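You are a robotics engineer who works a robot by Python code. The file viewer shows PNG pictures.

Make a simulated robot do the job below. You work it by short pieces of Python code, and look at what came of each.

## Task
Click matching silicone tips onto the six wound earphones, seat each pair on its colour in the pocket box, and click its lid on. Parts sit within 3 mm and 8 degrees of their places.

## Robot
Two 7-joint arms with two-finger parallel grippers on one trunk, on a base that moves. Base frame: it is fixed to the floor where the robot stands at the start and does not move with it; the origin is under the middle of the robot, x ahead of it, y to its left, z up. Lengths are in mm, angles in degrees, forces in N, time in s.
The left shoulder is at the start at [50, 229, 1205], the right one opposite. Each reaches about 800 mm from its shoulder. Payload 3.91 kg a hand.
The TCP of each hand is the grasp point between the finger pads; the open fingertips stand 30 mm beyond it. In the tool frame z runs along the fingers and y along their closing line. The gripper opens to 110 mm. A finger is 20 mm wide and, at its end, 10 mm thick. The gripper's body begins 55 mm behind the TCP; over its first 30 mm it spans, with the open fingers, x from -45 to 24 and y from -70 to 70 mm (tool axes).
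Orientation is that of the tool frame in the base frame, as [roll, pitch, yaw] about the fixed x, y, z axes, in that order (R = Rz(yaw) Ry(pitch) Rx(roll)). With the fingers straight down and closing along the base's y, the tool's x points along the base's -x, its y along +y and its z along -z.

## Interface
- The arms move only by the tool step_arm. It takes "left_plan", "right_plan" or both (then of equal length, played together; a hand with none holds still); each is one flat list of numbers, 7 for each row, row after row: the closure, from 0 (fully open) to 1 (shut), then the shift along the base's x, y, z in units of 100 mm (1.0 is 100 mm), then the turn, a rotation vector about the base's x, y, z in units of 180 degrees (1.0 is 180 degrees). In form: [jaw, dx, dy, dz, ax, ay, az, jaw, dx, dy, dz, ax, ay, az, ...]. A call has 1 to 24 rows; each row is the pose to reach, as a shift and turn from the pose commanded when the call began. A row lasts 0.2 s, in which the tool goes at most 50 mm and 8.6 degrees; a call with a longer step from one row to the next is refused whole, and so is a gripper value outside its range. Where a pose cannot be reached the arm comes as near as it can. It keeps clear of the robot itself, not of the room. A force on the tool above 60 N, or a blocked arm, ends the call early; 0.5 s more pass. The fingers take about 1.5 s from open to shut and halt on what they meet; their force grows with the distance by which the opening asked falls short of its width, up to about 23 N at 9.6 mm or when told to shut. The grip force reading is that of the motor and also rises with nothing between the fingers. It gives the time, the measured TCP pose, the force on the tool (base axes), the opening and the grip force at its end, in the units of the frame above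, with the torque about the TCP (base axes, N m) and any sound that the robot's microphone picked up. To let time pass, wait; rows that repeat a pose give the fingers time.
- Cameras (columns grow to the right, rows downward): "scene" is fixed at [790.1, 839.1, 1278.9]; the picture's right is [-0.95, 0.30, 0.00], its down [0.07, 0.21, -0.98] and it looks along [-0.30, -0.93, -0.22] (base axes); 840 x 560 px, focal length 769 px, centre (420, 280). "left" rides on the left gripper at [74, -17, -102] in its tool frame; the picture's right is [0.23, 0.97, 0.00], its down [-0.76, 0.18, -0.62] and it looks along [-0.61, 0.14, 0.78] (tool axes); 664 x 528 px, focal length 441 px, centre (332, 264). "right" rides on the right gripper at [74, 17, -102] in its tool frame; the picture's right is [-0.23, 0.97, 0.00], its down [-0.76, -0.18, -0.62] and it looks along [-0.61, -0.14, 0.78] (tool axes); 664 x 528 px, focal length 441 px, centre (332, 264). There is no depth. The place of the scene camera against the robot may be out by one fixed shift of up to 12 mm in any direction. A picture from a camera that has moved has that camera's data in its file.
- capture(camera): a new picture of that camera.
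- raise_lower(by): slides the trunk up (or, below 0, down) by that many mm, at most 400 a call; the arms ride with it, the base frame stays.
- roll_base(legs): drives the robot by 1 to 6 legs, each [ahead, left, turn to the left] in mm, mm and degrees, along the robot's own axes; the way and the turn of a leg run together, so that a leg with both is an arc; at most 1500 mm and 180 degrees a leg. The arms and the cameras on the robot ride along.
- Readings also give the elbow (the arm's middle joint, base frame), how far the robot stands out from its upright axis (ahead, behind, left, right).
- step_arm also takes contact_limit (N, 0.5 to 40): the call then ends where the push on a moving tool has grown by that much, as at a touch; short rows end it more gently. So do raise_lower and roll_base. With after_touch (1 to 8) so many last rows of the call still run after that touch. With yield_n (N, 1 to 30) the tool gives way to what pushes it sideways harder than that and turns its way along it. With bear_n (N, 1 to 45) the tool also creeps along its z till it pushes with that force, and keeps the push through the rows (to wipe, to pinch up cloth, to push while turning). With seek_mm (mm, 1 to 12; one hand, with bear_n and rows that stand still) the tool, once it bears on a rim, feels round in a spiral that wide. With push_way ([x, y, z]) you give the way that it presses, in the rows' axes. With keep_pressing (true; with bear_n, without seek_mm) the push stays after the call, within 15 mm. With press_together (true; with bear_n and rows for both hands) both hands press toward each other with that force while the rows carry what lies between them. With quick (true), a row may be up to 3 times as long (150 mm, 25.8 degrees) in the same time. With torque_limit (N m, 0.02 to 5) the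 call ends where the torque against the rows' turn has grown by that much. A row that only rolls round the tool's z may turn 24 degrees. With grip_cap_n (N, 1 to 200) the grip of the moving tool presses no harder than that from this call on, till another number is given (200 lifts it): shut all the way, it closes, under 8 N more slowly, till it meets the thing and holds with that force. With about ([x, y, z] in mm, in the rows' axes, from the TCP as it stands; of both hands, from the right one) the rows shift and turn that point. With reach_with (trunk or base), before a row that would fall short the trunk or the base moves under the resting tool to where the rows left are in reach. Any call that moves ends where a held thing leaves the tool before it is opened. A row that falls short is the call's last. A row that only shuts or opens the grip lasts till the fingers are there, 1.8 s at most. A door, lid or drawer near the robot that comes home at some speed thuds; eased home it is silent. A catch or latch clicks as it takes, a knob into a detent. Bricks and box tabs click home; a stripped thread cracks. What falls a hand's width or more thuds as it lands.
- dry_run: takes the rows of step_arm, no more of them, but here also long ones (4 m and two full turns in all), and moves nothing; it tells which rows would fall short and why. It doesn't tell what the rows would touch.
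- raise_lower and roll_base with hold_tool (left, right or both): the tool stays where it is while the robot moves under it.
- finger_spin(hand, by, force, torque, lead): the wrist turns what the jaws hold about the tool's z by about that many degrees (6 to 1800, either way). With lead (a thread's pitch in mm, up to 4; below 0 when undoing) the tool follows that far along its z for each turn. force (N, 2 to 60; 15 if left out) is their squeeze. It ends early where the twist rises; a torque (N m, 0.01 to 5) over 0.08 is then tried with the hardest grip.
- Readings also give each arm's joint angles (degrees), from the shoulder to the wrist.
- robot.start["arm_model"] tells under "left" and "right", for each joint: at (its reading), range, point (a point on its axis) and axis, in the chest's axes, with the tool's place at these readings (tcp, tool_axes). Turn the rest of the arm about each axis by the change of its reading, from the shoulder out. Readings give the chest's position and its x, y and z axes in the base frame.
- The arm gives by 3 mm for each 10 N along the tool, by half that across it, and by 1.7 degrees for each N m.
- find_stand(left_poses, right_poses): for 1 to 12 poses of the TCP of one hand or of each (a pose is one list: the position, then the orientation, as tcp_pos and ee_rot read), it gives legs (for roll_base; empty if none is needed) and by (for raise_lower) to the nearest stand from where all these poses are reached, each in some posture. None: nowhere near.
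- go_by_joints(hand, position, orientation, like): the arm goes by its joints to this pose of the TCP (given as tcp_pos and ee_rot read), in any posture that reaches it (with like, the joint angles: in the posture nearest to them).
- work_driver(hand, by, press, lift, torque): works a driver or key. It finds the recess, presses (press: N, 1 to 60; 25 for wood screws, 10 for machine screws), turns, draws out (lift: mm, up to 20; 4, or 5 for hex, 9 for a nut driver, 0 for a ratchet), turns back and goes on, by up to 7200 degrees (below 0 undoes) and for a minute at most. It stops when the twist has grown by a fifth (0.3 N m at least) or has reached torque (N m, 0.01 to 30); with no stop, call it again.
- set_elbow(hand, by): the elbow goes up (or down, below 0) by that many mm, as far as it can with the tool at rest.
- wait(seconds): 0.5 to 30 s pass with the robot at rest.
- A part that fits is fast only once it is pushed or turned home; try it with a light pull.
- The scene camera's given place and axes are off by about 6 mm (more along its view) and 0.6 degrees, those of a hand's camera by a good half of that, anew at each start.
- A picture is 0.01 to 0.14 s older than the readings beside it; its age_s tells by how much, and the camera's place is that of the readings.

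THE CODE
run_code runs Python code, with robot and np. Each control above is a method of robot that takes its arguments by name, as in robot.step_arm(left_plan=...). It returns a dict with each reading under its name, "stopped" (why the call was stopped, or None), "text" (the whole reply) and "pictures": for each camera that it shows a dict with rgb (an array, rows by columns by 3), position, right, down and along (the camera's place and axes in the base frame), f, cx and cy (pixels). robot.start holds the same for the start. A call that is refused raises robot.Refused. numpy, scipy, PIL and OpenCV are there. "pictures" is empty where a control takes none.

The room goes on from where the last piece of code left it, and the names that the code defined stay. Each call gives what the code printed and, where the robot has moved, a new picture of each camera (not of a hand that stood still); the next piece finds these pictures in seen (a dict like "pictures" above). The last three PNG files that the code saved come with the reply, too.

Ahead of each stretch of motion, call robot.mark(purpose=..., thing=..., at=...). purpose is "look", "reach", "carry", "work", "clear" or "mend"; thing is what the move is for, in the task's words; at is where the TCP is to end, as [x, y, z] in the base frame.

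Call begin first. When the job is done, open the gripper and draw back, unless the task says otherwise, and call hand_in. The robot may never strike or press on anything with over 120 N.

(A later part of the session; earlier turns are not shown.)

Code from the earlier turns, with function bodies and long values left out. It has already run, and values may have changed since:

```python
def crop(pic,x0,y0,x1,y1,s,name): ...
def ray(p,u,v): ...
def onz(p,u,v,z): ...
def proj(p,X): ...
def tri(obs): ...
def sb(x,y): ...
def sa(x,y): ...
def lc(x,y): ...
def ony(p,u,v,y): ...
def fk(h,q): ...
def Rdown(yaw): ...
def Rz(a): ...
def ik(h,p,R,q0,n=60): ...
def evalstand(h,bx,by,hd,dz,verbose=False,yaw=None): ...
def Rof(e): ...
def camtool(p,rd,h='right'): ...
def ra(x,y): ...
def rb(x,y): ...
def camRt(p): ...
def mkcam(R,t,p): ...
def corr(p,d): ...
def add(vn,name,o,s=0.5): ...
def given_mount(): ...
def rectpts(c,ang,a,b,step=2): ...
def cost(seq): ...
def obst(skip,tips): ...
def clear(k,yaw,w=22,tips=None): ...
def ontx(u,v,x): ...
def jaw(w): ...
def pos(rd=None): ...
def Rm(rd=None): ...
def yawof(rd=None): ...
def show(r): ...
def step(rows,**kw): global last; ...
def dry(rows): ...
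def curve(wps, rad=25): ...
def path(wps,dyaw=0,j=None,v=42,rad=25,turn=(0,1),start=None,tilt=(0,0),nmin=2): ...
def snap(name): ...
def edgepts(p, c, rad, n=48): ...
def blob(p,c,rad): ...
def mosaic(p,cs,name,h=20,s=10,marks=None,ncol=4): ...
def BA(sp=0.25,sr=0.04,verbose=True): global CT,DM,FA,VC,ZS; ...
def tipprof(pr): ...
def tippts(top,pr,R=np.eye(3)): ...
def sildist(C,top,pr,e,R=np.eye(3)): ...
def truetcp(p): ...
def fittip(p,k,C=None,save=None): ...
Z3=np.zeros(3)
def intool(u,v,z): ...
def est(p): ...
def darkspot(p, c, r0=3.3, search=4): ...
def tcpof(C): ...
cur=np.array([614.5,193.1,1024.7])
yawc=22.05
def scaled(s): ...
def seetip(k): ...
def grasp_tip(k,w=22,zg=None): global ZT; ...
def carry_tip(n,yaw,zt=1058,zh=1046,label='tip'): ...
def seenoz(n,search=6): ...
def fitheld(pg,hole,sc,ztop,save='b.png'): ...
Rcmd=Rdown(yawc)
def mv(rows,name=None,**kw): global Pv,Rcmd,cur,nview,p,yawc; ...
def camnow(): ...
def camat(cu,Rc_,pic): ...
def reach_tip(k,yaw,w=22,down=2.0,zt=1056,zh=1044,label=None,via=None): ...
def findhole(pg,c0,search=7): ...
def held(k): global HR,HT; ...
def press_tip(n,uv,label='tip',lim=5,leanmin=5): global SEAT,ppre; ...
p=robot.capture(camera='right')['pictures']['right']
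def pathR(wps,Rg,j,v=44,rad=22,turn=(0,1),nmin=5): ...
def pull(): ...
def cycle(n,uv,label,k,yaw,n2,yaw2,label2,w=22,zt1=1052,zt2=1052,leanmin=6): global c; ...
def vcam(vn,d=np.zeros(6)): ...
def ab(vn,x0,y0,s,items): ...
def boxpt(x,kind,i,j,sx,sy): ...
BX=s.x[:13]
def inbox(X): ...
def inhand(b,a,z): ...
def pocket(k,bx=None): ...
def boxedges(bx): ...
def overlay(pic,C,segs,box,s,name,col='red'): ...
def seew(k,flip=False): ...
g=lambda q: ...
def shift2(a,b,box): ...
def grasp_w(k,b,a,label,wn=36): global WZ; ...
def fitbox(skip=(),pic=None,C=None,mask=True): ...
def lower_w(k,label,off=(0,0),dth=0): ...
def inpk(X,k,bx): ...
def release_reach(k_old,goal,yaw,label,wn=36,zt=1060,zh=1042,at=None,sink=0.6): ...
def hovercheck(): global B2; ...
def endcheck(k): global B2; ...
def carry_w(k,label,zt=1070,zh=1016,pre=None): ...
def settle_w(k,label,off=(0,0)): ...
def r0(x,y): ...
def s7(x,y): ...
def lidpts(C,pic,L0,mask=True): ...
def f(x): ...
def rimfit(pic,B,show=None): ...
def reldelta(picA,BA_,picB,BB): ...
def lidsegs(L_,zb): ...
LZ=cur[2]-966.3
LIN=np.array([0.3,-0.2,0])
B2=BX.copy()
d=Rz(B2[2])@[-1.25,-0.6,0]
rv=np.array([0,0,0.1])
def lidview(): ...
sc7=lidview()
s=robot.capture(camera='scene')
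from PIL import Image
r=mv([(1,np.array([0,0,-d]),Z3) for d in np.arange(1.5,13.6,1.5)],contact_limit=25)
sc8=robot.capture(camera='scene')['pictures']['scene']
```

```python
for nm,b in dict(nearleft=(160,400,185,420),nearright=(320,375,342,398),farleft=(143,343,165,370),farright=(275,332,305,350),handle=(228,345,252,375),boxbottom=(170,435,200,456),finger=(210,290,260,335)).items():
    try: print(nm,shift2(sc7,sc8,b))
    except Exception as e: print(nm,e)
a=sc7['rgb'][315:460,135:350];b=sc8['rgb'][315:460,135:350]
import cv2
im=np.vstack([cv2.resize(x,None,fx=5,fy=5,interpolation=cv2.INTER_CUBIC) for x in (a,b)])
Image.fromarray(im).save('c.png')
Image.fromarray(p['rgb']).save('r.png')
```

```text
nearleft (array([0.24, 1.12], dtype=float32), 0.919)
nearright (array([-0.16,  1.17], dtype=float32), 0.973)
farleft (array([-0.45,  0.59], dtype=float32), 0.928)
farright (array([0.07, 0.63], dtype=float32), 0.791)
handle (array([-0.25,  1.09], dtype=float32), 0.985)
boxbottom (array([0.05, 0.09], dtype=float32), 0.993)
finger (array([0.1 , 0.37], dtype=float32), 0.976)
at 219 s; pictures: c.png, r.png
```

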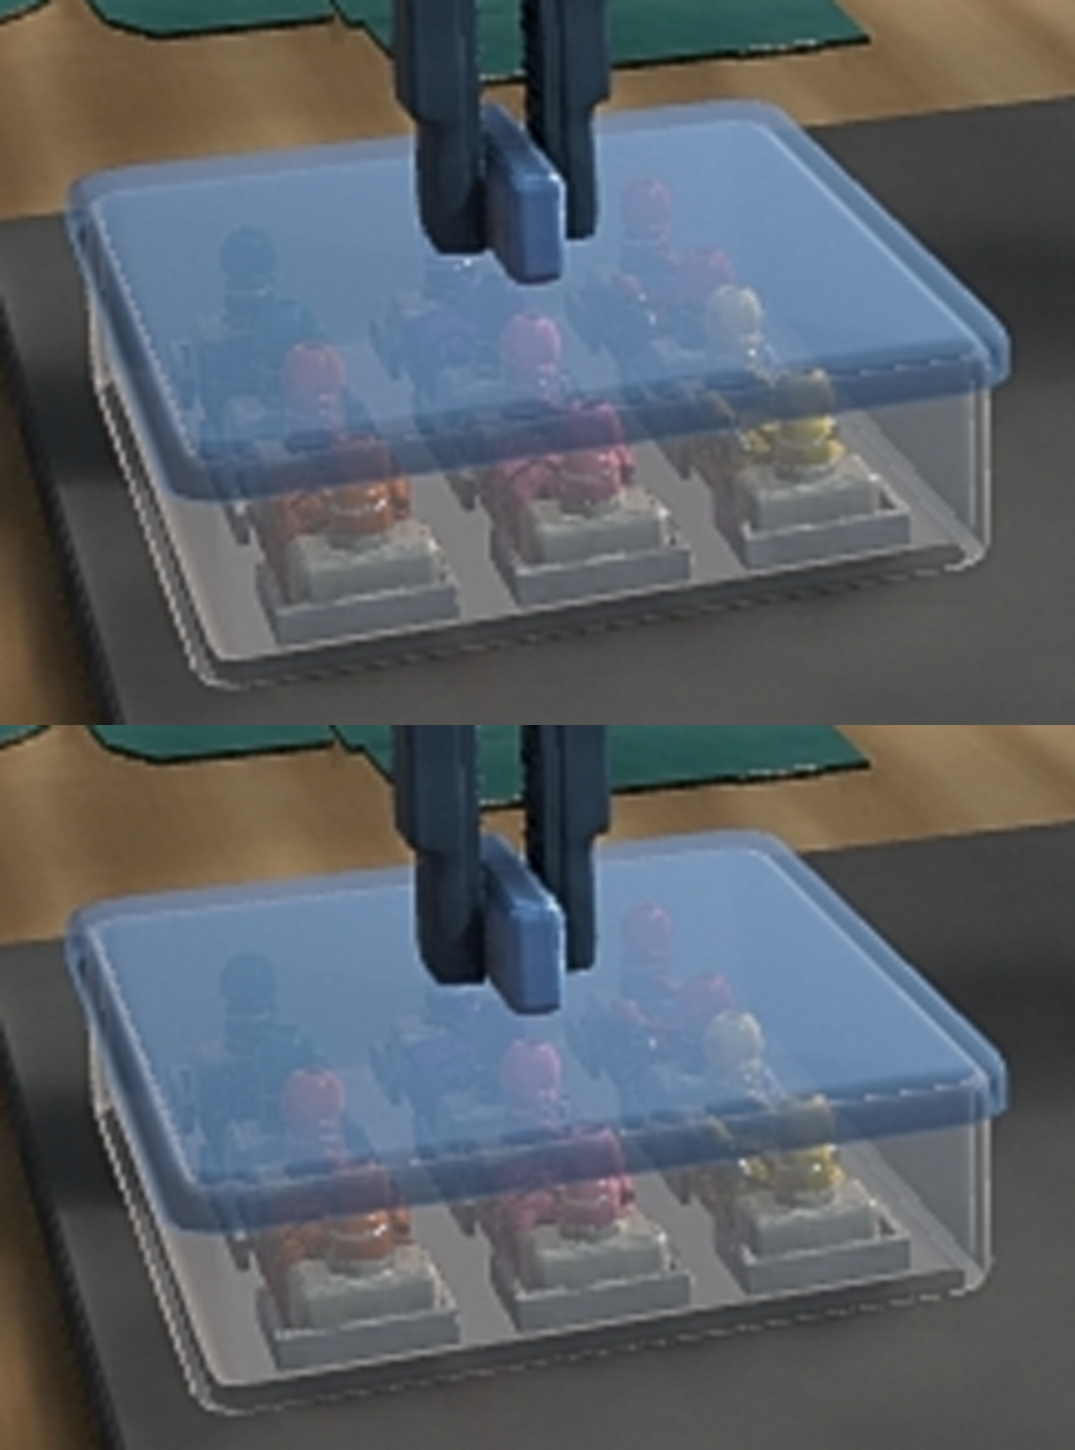

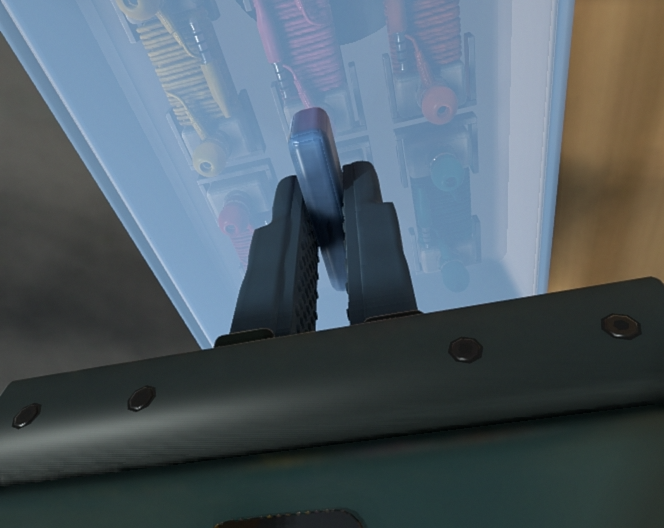

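```python
robot.mark(purpose='work',thing='check the lid with a light pull',at=[732,56.5,1050.5])
r=mv([(1,np.array([0,0,d]),Z3) for d in (5,10,13.5,15.5,15.5,15.5)])
sc9=robot.capture(camera='scene')['pictures']['scene'];crop(sc9,135,315,350,460,7,'b.png')
for nm,b in dict(nearleft=(160,400,185,420),nearright=(320,375,342,398),farleft=(143,343,165,370),handle=(228,345,252,375),boxbottom=(170,435,200,456),boxbottomR=(305,412,338,435),pocket=(232,418,275,438)).items():
    try: print(nm,shift2(sc8,sc9,b))
    except Exception as e: print(nm,e)
```

```text
t 220.0 pos [732.3, 56.8, 1048.5] rot [-179.9, 0.0, 97.3] F [0.1, 0.6, -3.6] T [0.01, -0.03, -0.01] w 11.2 g 23.3 q [86.2, 45.8, -78.0, 81.5, -94.0, 98.8, -40.0] stopped None
  > right joints allow a turn about the tool's z of: [210.0, -130.0]
  cur [ 732.08   56.66 1053.58] innov [ 0.68  0.82 -7.93] yaw -83.1 roterr [-0.01  0.1   0.37]
nearleft (array([-0.27, -2.97], dtype=float32), 0.549)
nearright (array([ 0.1 , -2.56], dtype=float32), 0.995)
farleft (array([-1.25, -1.26], dtype=float32), 0.946)
handle (array([-0.52, -1.94], dtype=float32), 0.966)
boxbottom (array([2.34, 3.24], dtype=float32), 0.79)
boxbottomR (array([0.77, 2.26], dtype=float32), 0.79)
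pocket (array([27.7 ,  1.66], dtype=float32), 0.177)
at 220 s; pictures: scene, b.png
```

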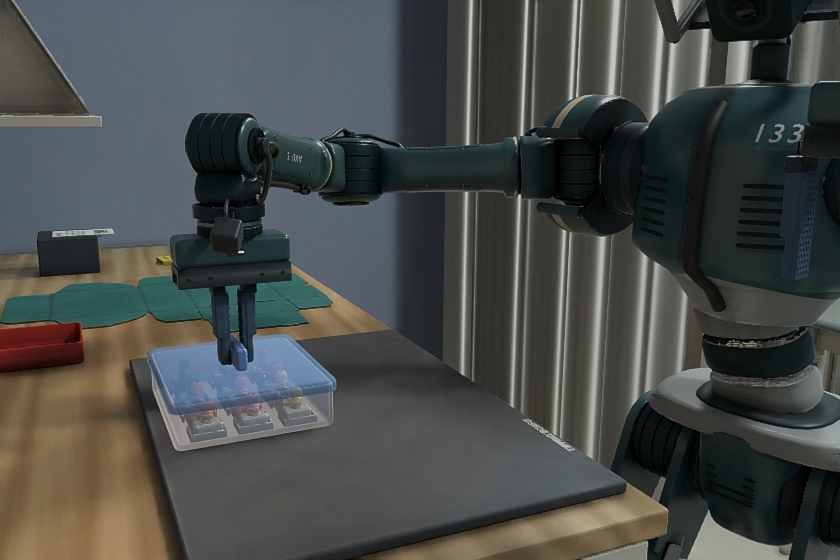

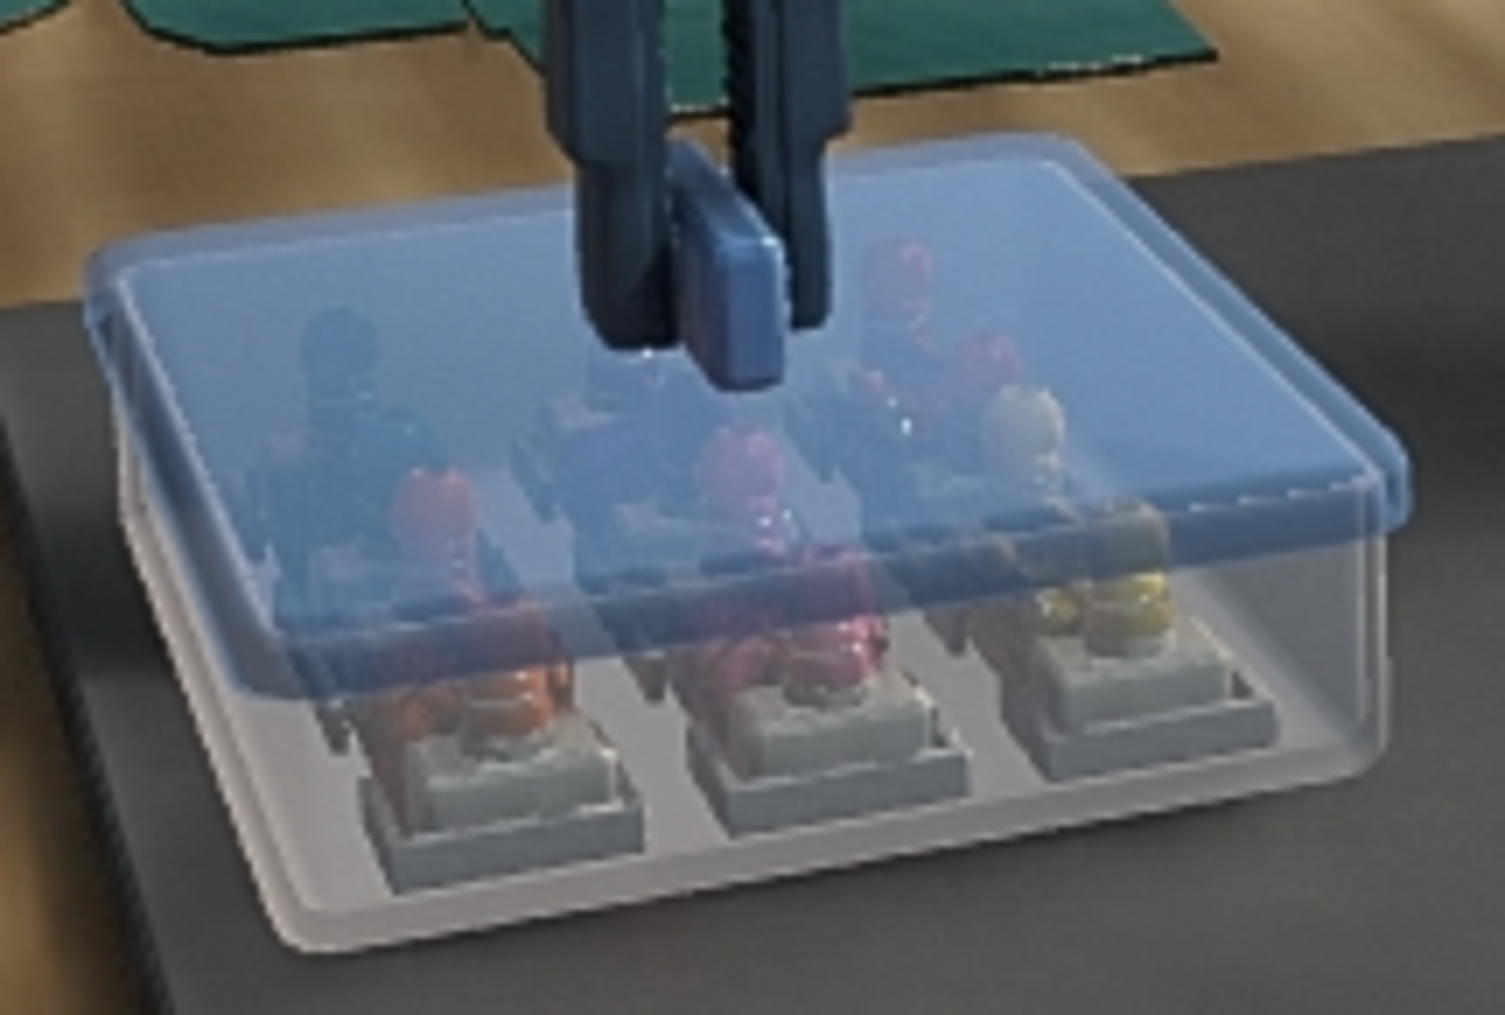

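```python
robot.mark(purpose='carry',thing='set the closed pocket box back down',at=[732,56.5,1047])
r=mv([(1,np.array([0,0,-d]),Z3) for d in (2,3.5,5,5)])
sc10=robot.capture(camera='scene')['pictures']['scene'];crop(sc10,135,315,350,460,7,'b.png')
for nm,b in dict(nearright=(320,375,342,398),farleft=(143,343,165,370),handle=(228,345,252,375),boxbottom=(170,435,200,456)).items():
    try: print(nm,shift2(sc8,sc10,b))
    except Exception as e: print(nm,e)
```

```text
t 220.9 pos [732.6, 56.6, 1047.0] rot [179.8, 0.0, 97.1] F [-0.5, -0.7, 3.6] T [0.05, 0.05, 0.02] w 11.2 g 23.0 q [85.8, 46.1, -78.0, 81.9, -94.2, 98.4, -39.8] stopped None
  > right joints allow a turn about the tool's z of: [210.0, -130.0]
  cur [ 732.03   56.64 1048.07] innov [-0.16 -0.08 -1.65] yaw -83.1 roterr [ 0.02 -0.2   0.17]
nearright (array([ 0.86, -0.46], dtype=float32), 0.954)
farleft (array([-0.16, -0.06], dtype=float32), 0.984)
handle (array([ 0.61, -0.17], dtype=float32), 0.989)
boxbottom (array([1.24, 0.02], dtype=float32), 0.98)
at 221 s; pictures: scene, b.png
```

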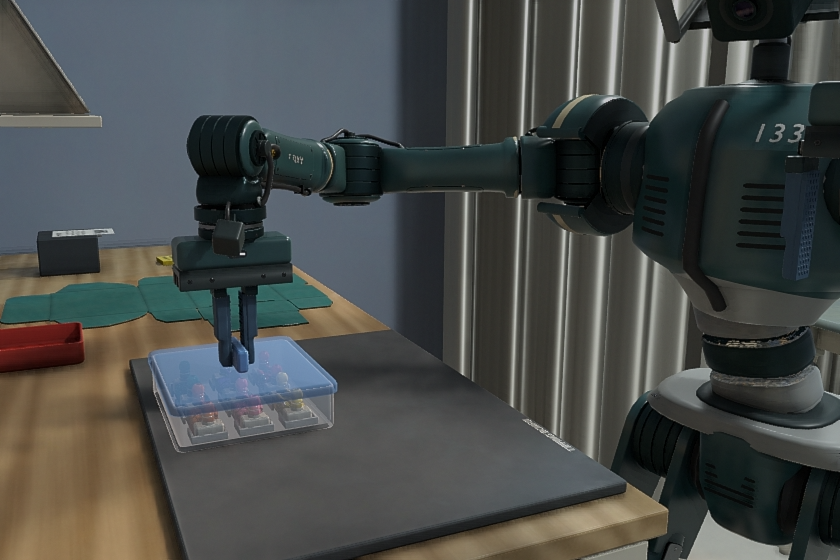

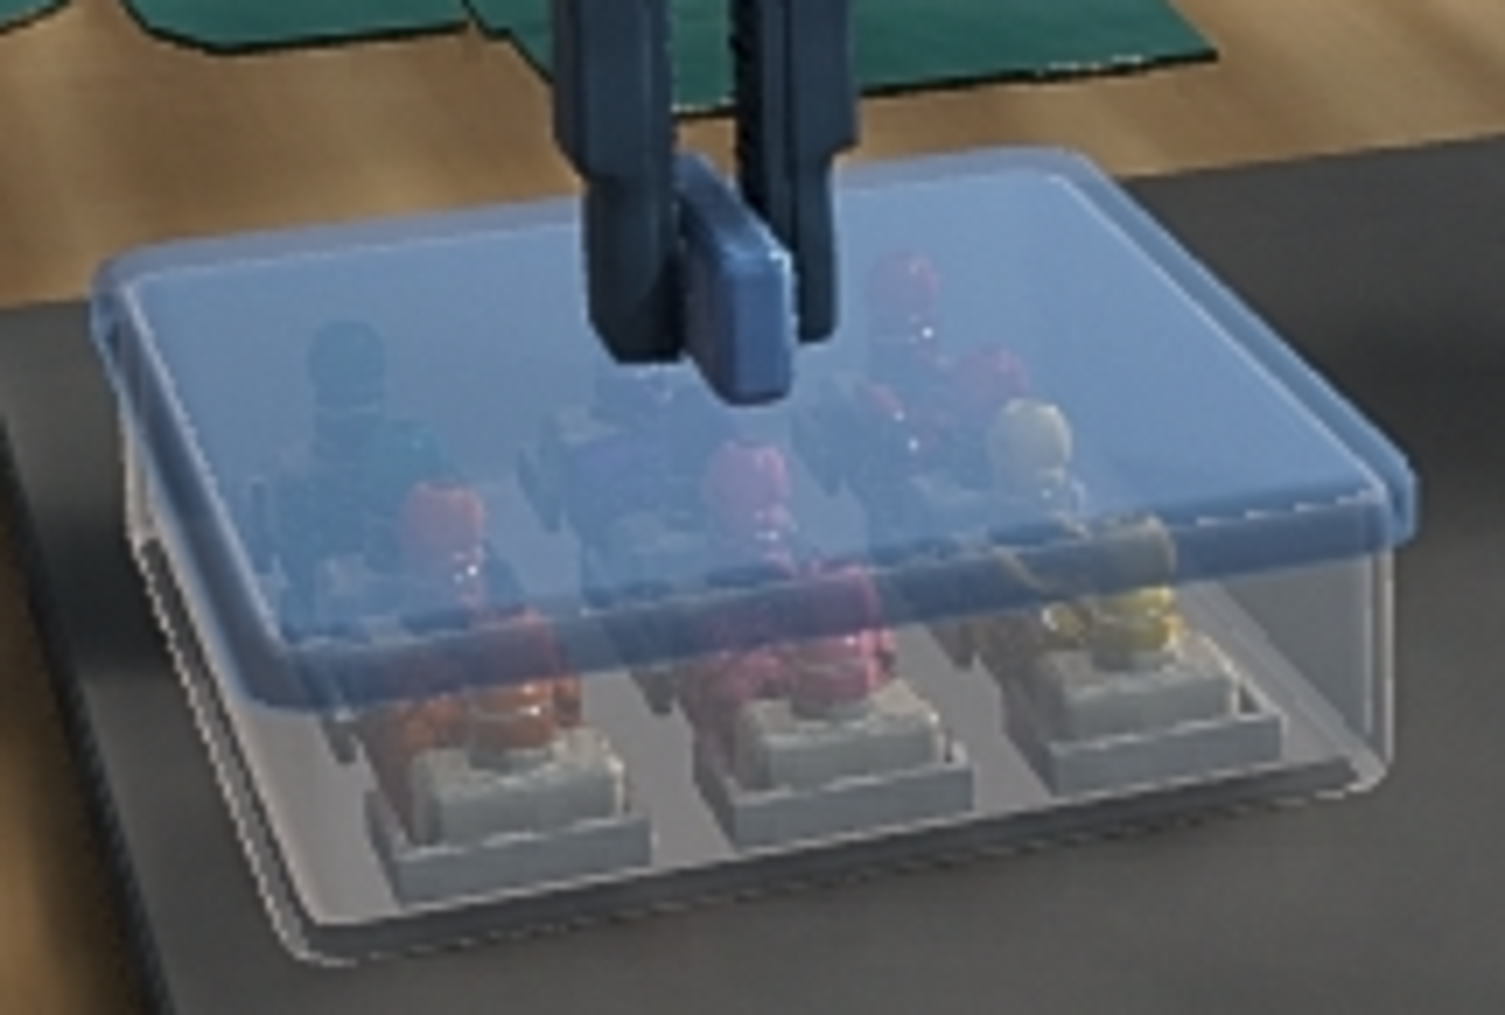

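```python
rows=[(jaw(40),np.array([0,0,0.]),Z3),(jaw(50),np.array([0,0,12.]),Z3),(jaw(70),np.array([0,0,45.]),Z3),(0,np.array([-14,-4,85.]),Z3),(0,np.array([-46,-14,115.]),Z3),(0,np.array([-85,-28,130.]),Z3),(0,np.array([-105,-35,134.]),Z3)]
flat=[float(x) for row in rows for x in (row[0],*(np.array(row[1])/100),*(np.array(row[2])/180))]
print(robot.dry_run(right_plan=flat)['text'])
```

```text
every row is in reach
at 221 s; pictures: scene
```

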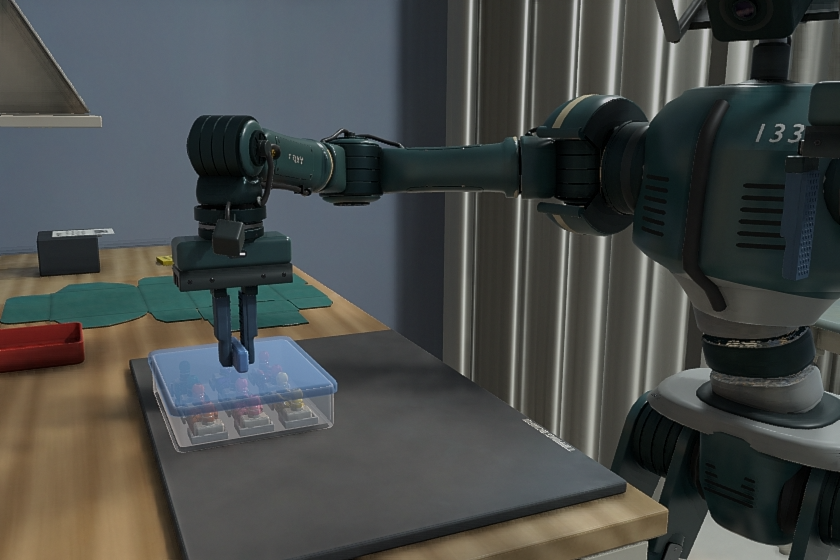

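```python
robot.mark(purpose='clear',thing='let go of the lid and draw back',at=[627,22,1181])
r=mv(rows)
sc11=robot.capture(camera='scene')['pictures']['scene'];crop(sc11,135,315,350,460,7,'b.png')
Image.fromarray(p['rgb']).resize((1328,1056),Image.BICUBIC).save('r.png')
for nm,b in dict(nearright=(320,375,342,398),farleft=(143,343,165,370),boxbottom=(170,435,200,456)).items():
    try: print(nm,shift2(sc10,sc11,b))
    except Exception as e: print(nm,e)
```

```text
t 223.2 pos [626.8, 19.8, 1177.9] rot [179.7, 0.0, 97.1] F [-1.0, -0.8, -0.1] T [0.0, -0.01, 0.02] w 110.2 g 0.1 q [111.1, 57.6, -86.8, 103.8, -73.6, 107.2, -25.9] stopped None
  > right joints allow a turn about the tool's z of: [200.0, -140.0]
  cur [ 626.7    20.58 1179.75] innov [-0.6  -1.87 -4.11] yaw -83.1 roterr [ 0.04 -0.3   0.17]
nearright (array([ 0.02, -0.04], dtype=float32), 0.999)
farleft (array([0.18, 0.24], dtype=float32), 0.77)
boxbottom (array([-0.05, -0.06], dtype=float32), 0.982)
at 223 s; pictures: scene, right, b.png, r.png
```

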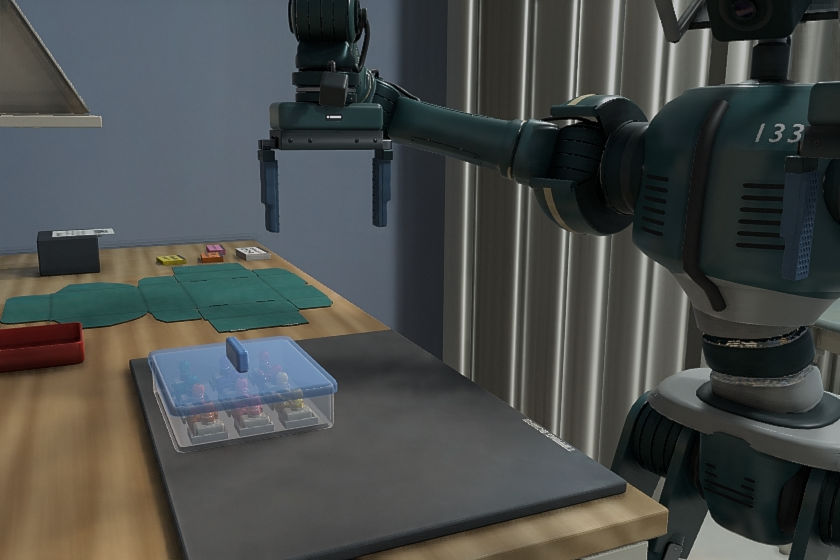

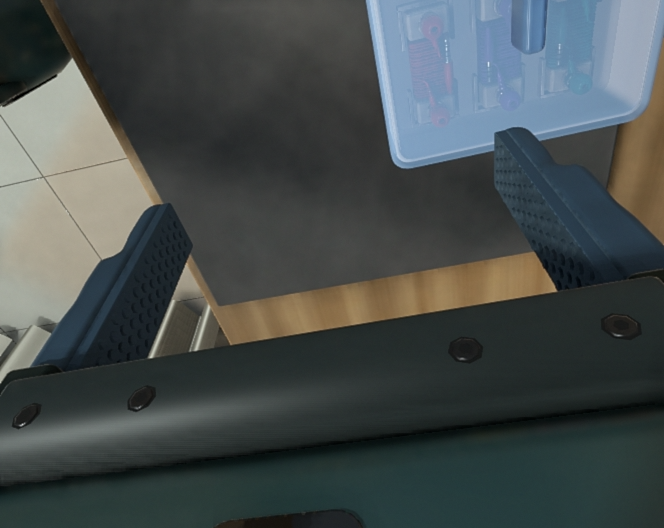

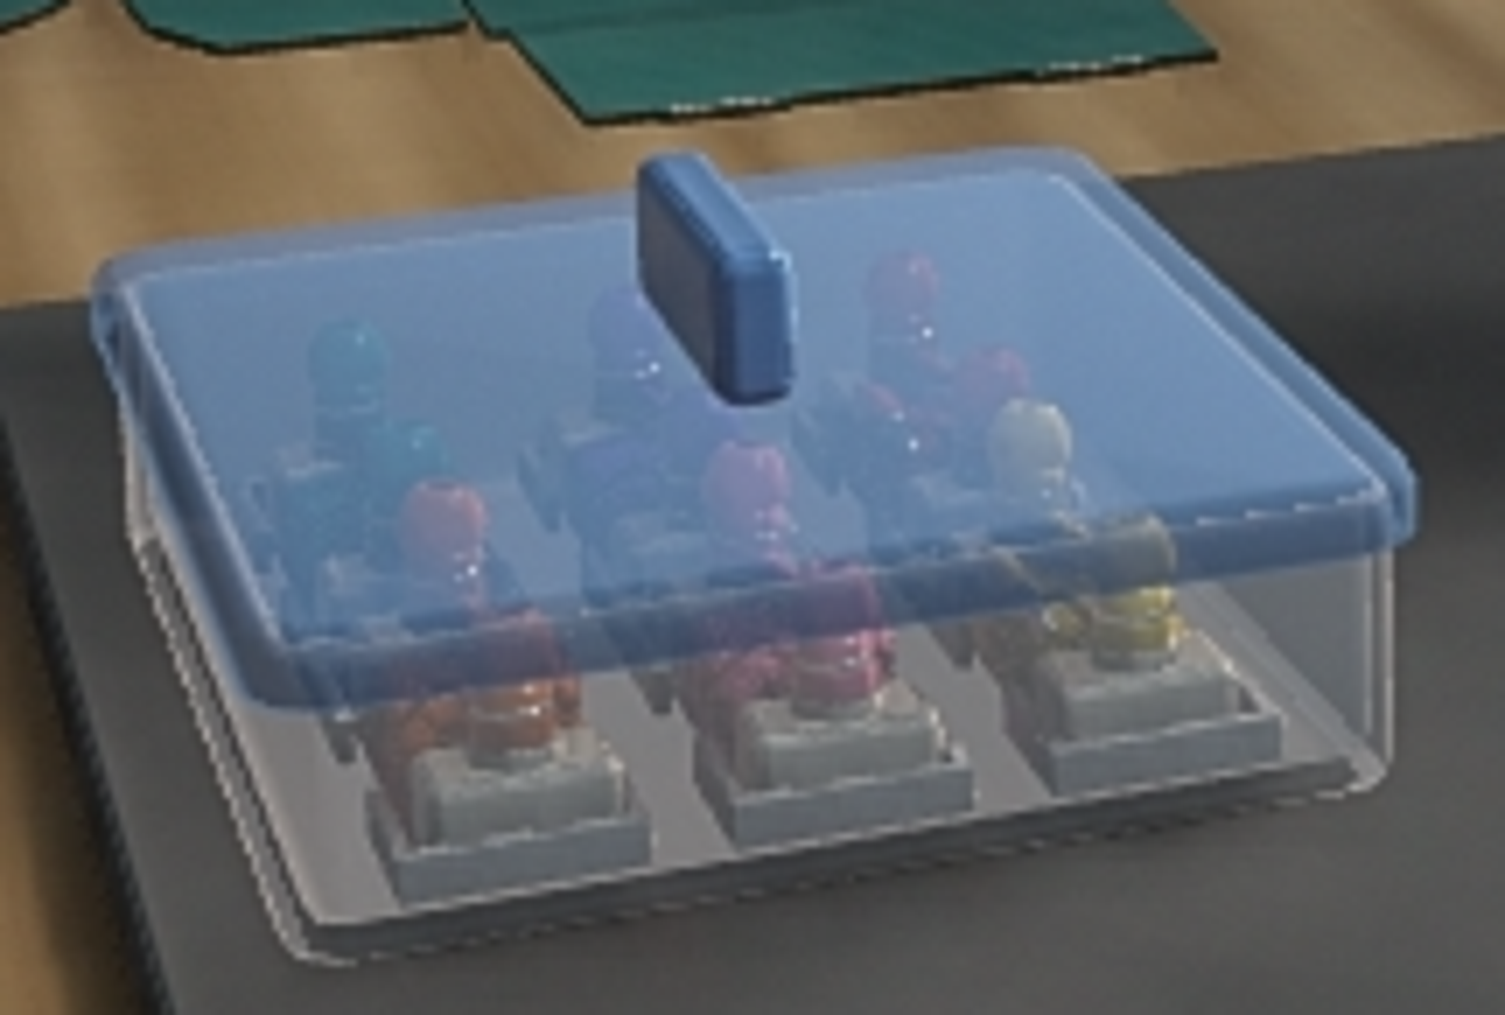

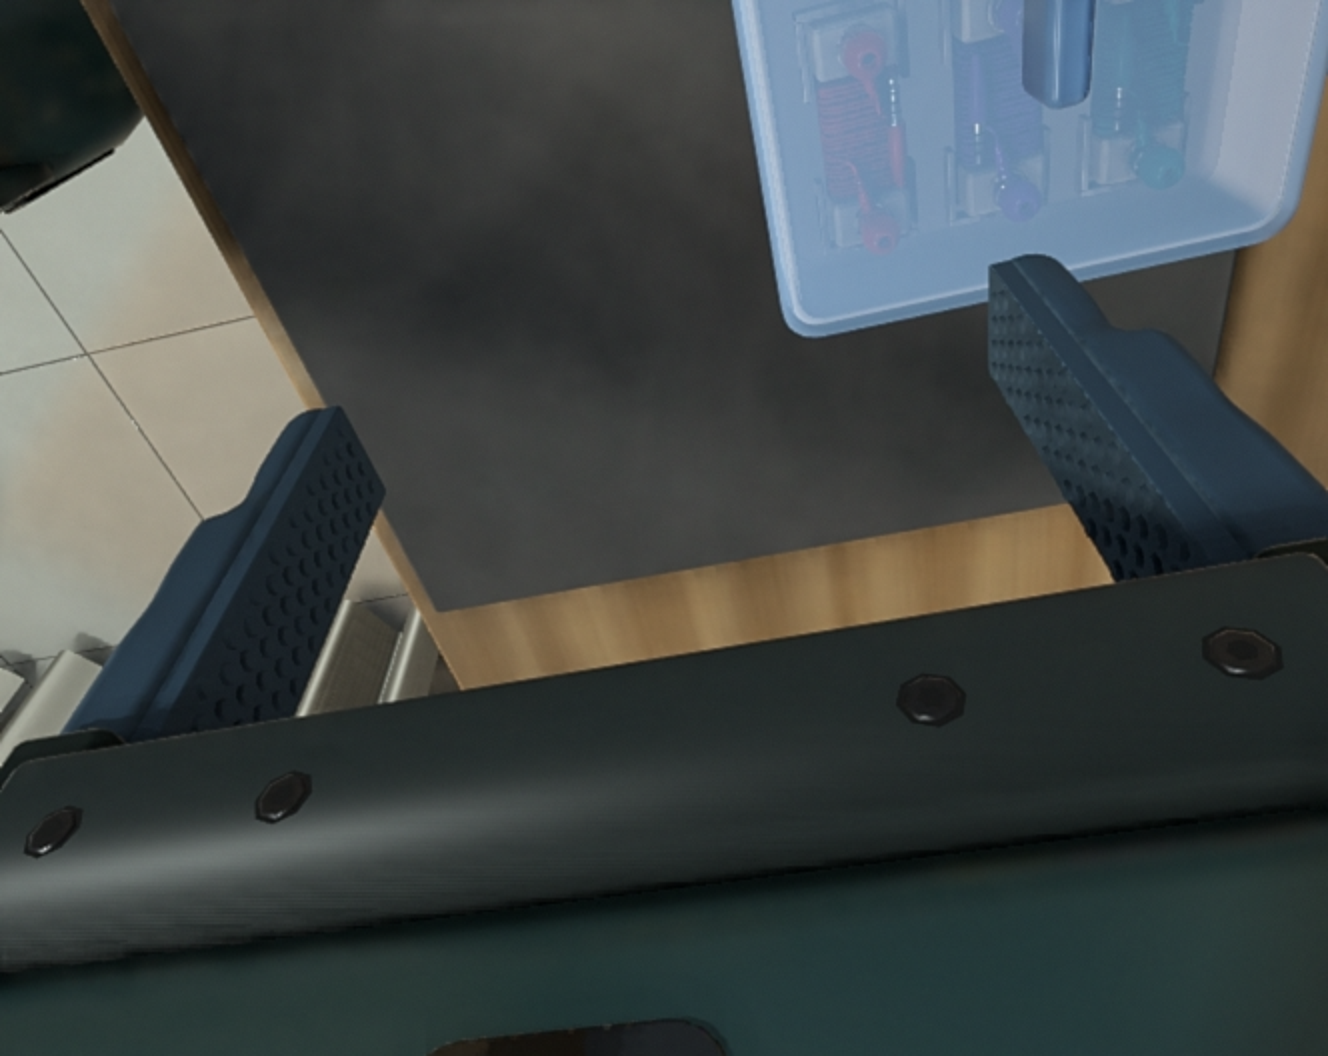

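Request:
hand_in()

```text
Handed in.
```

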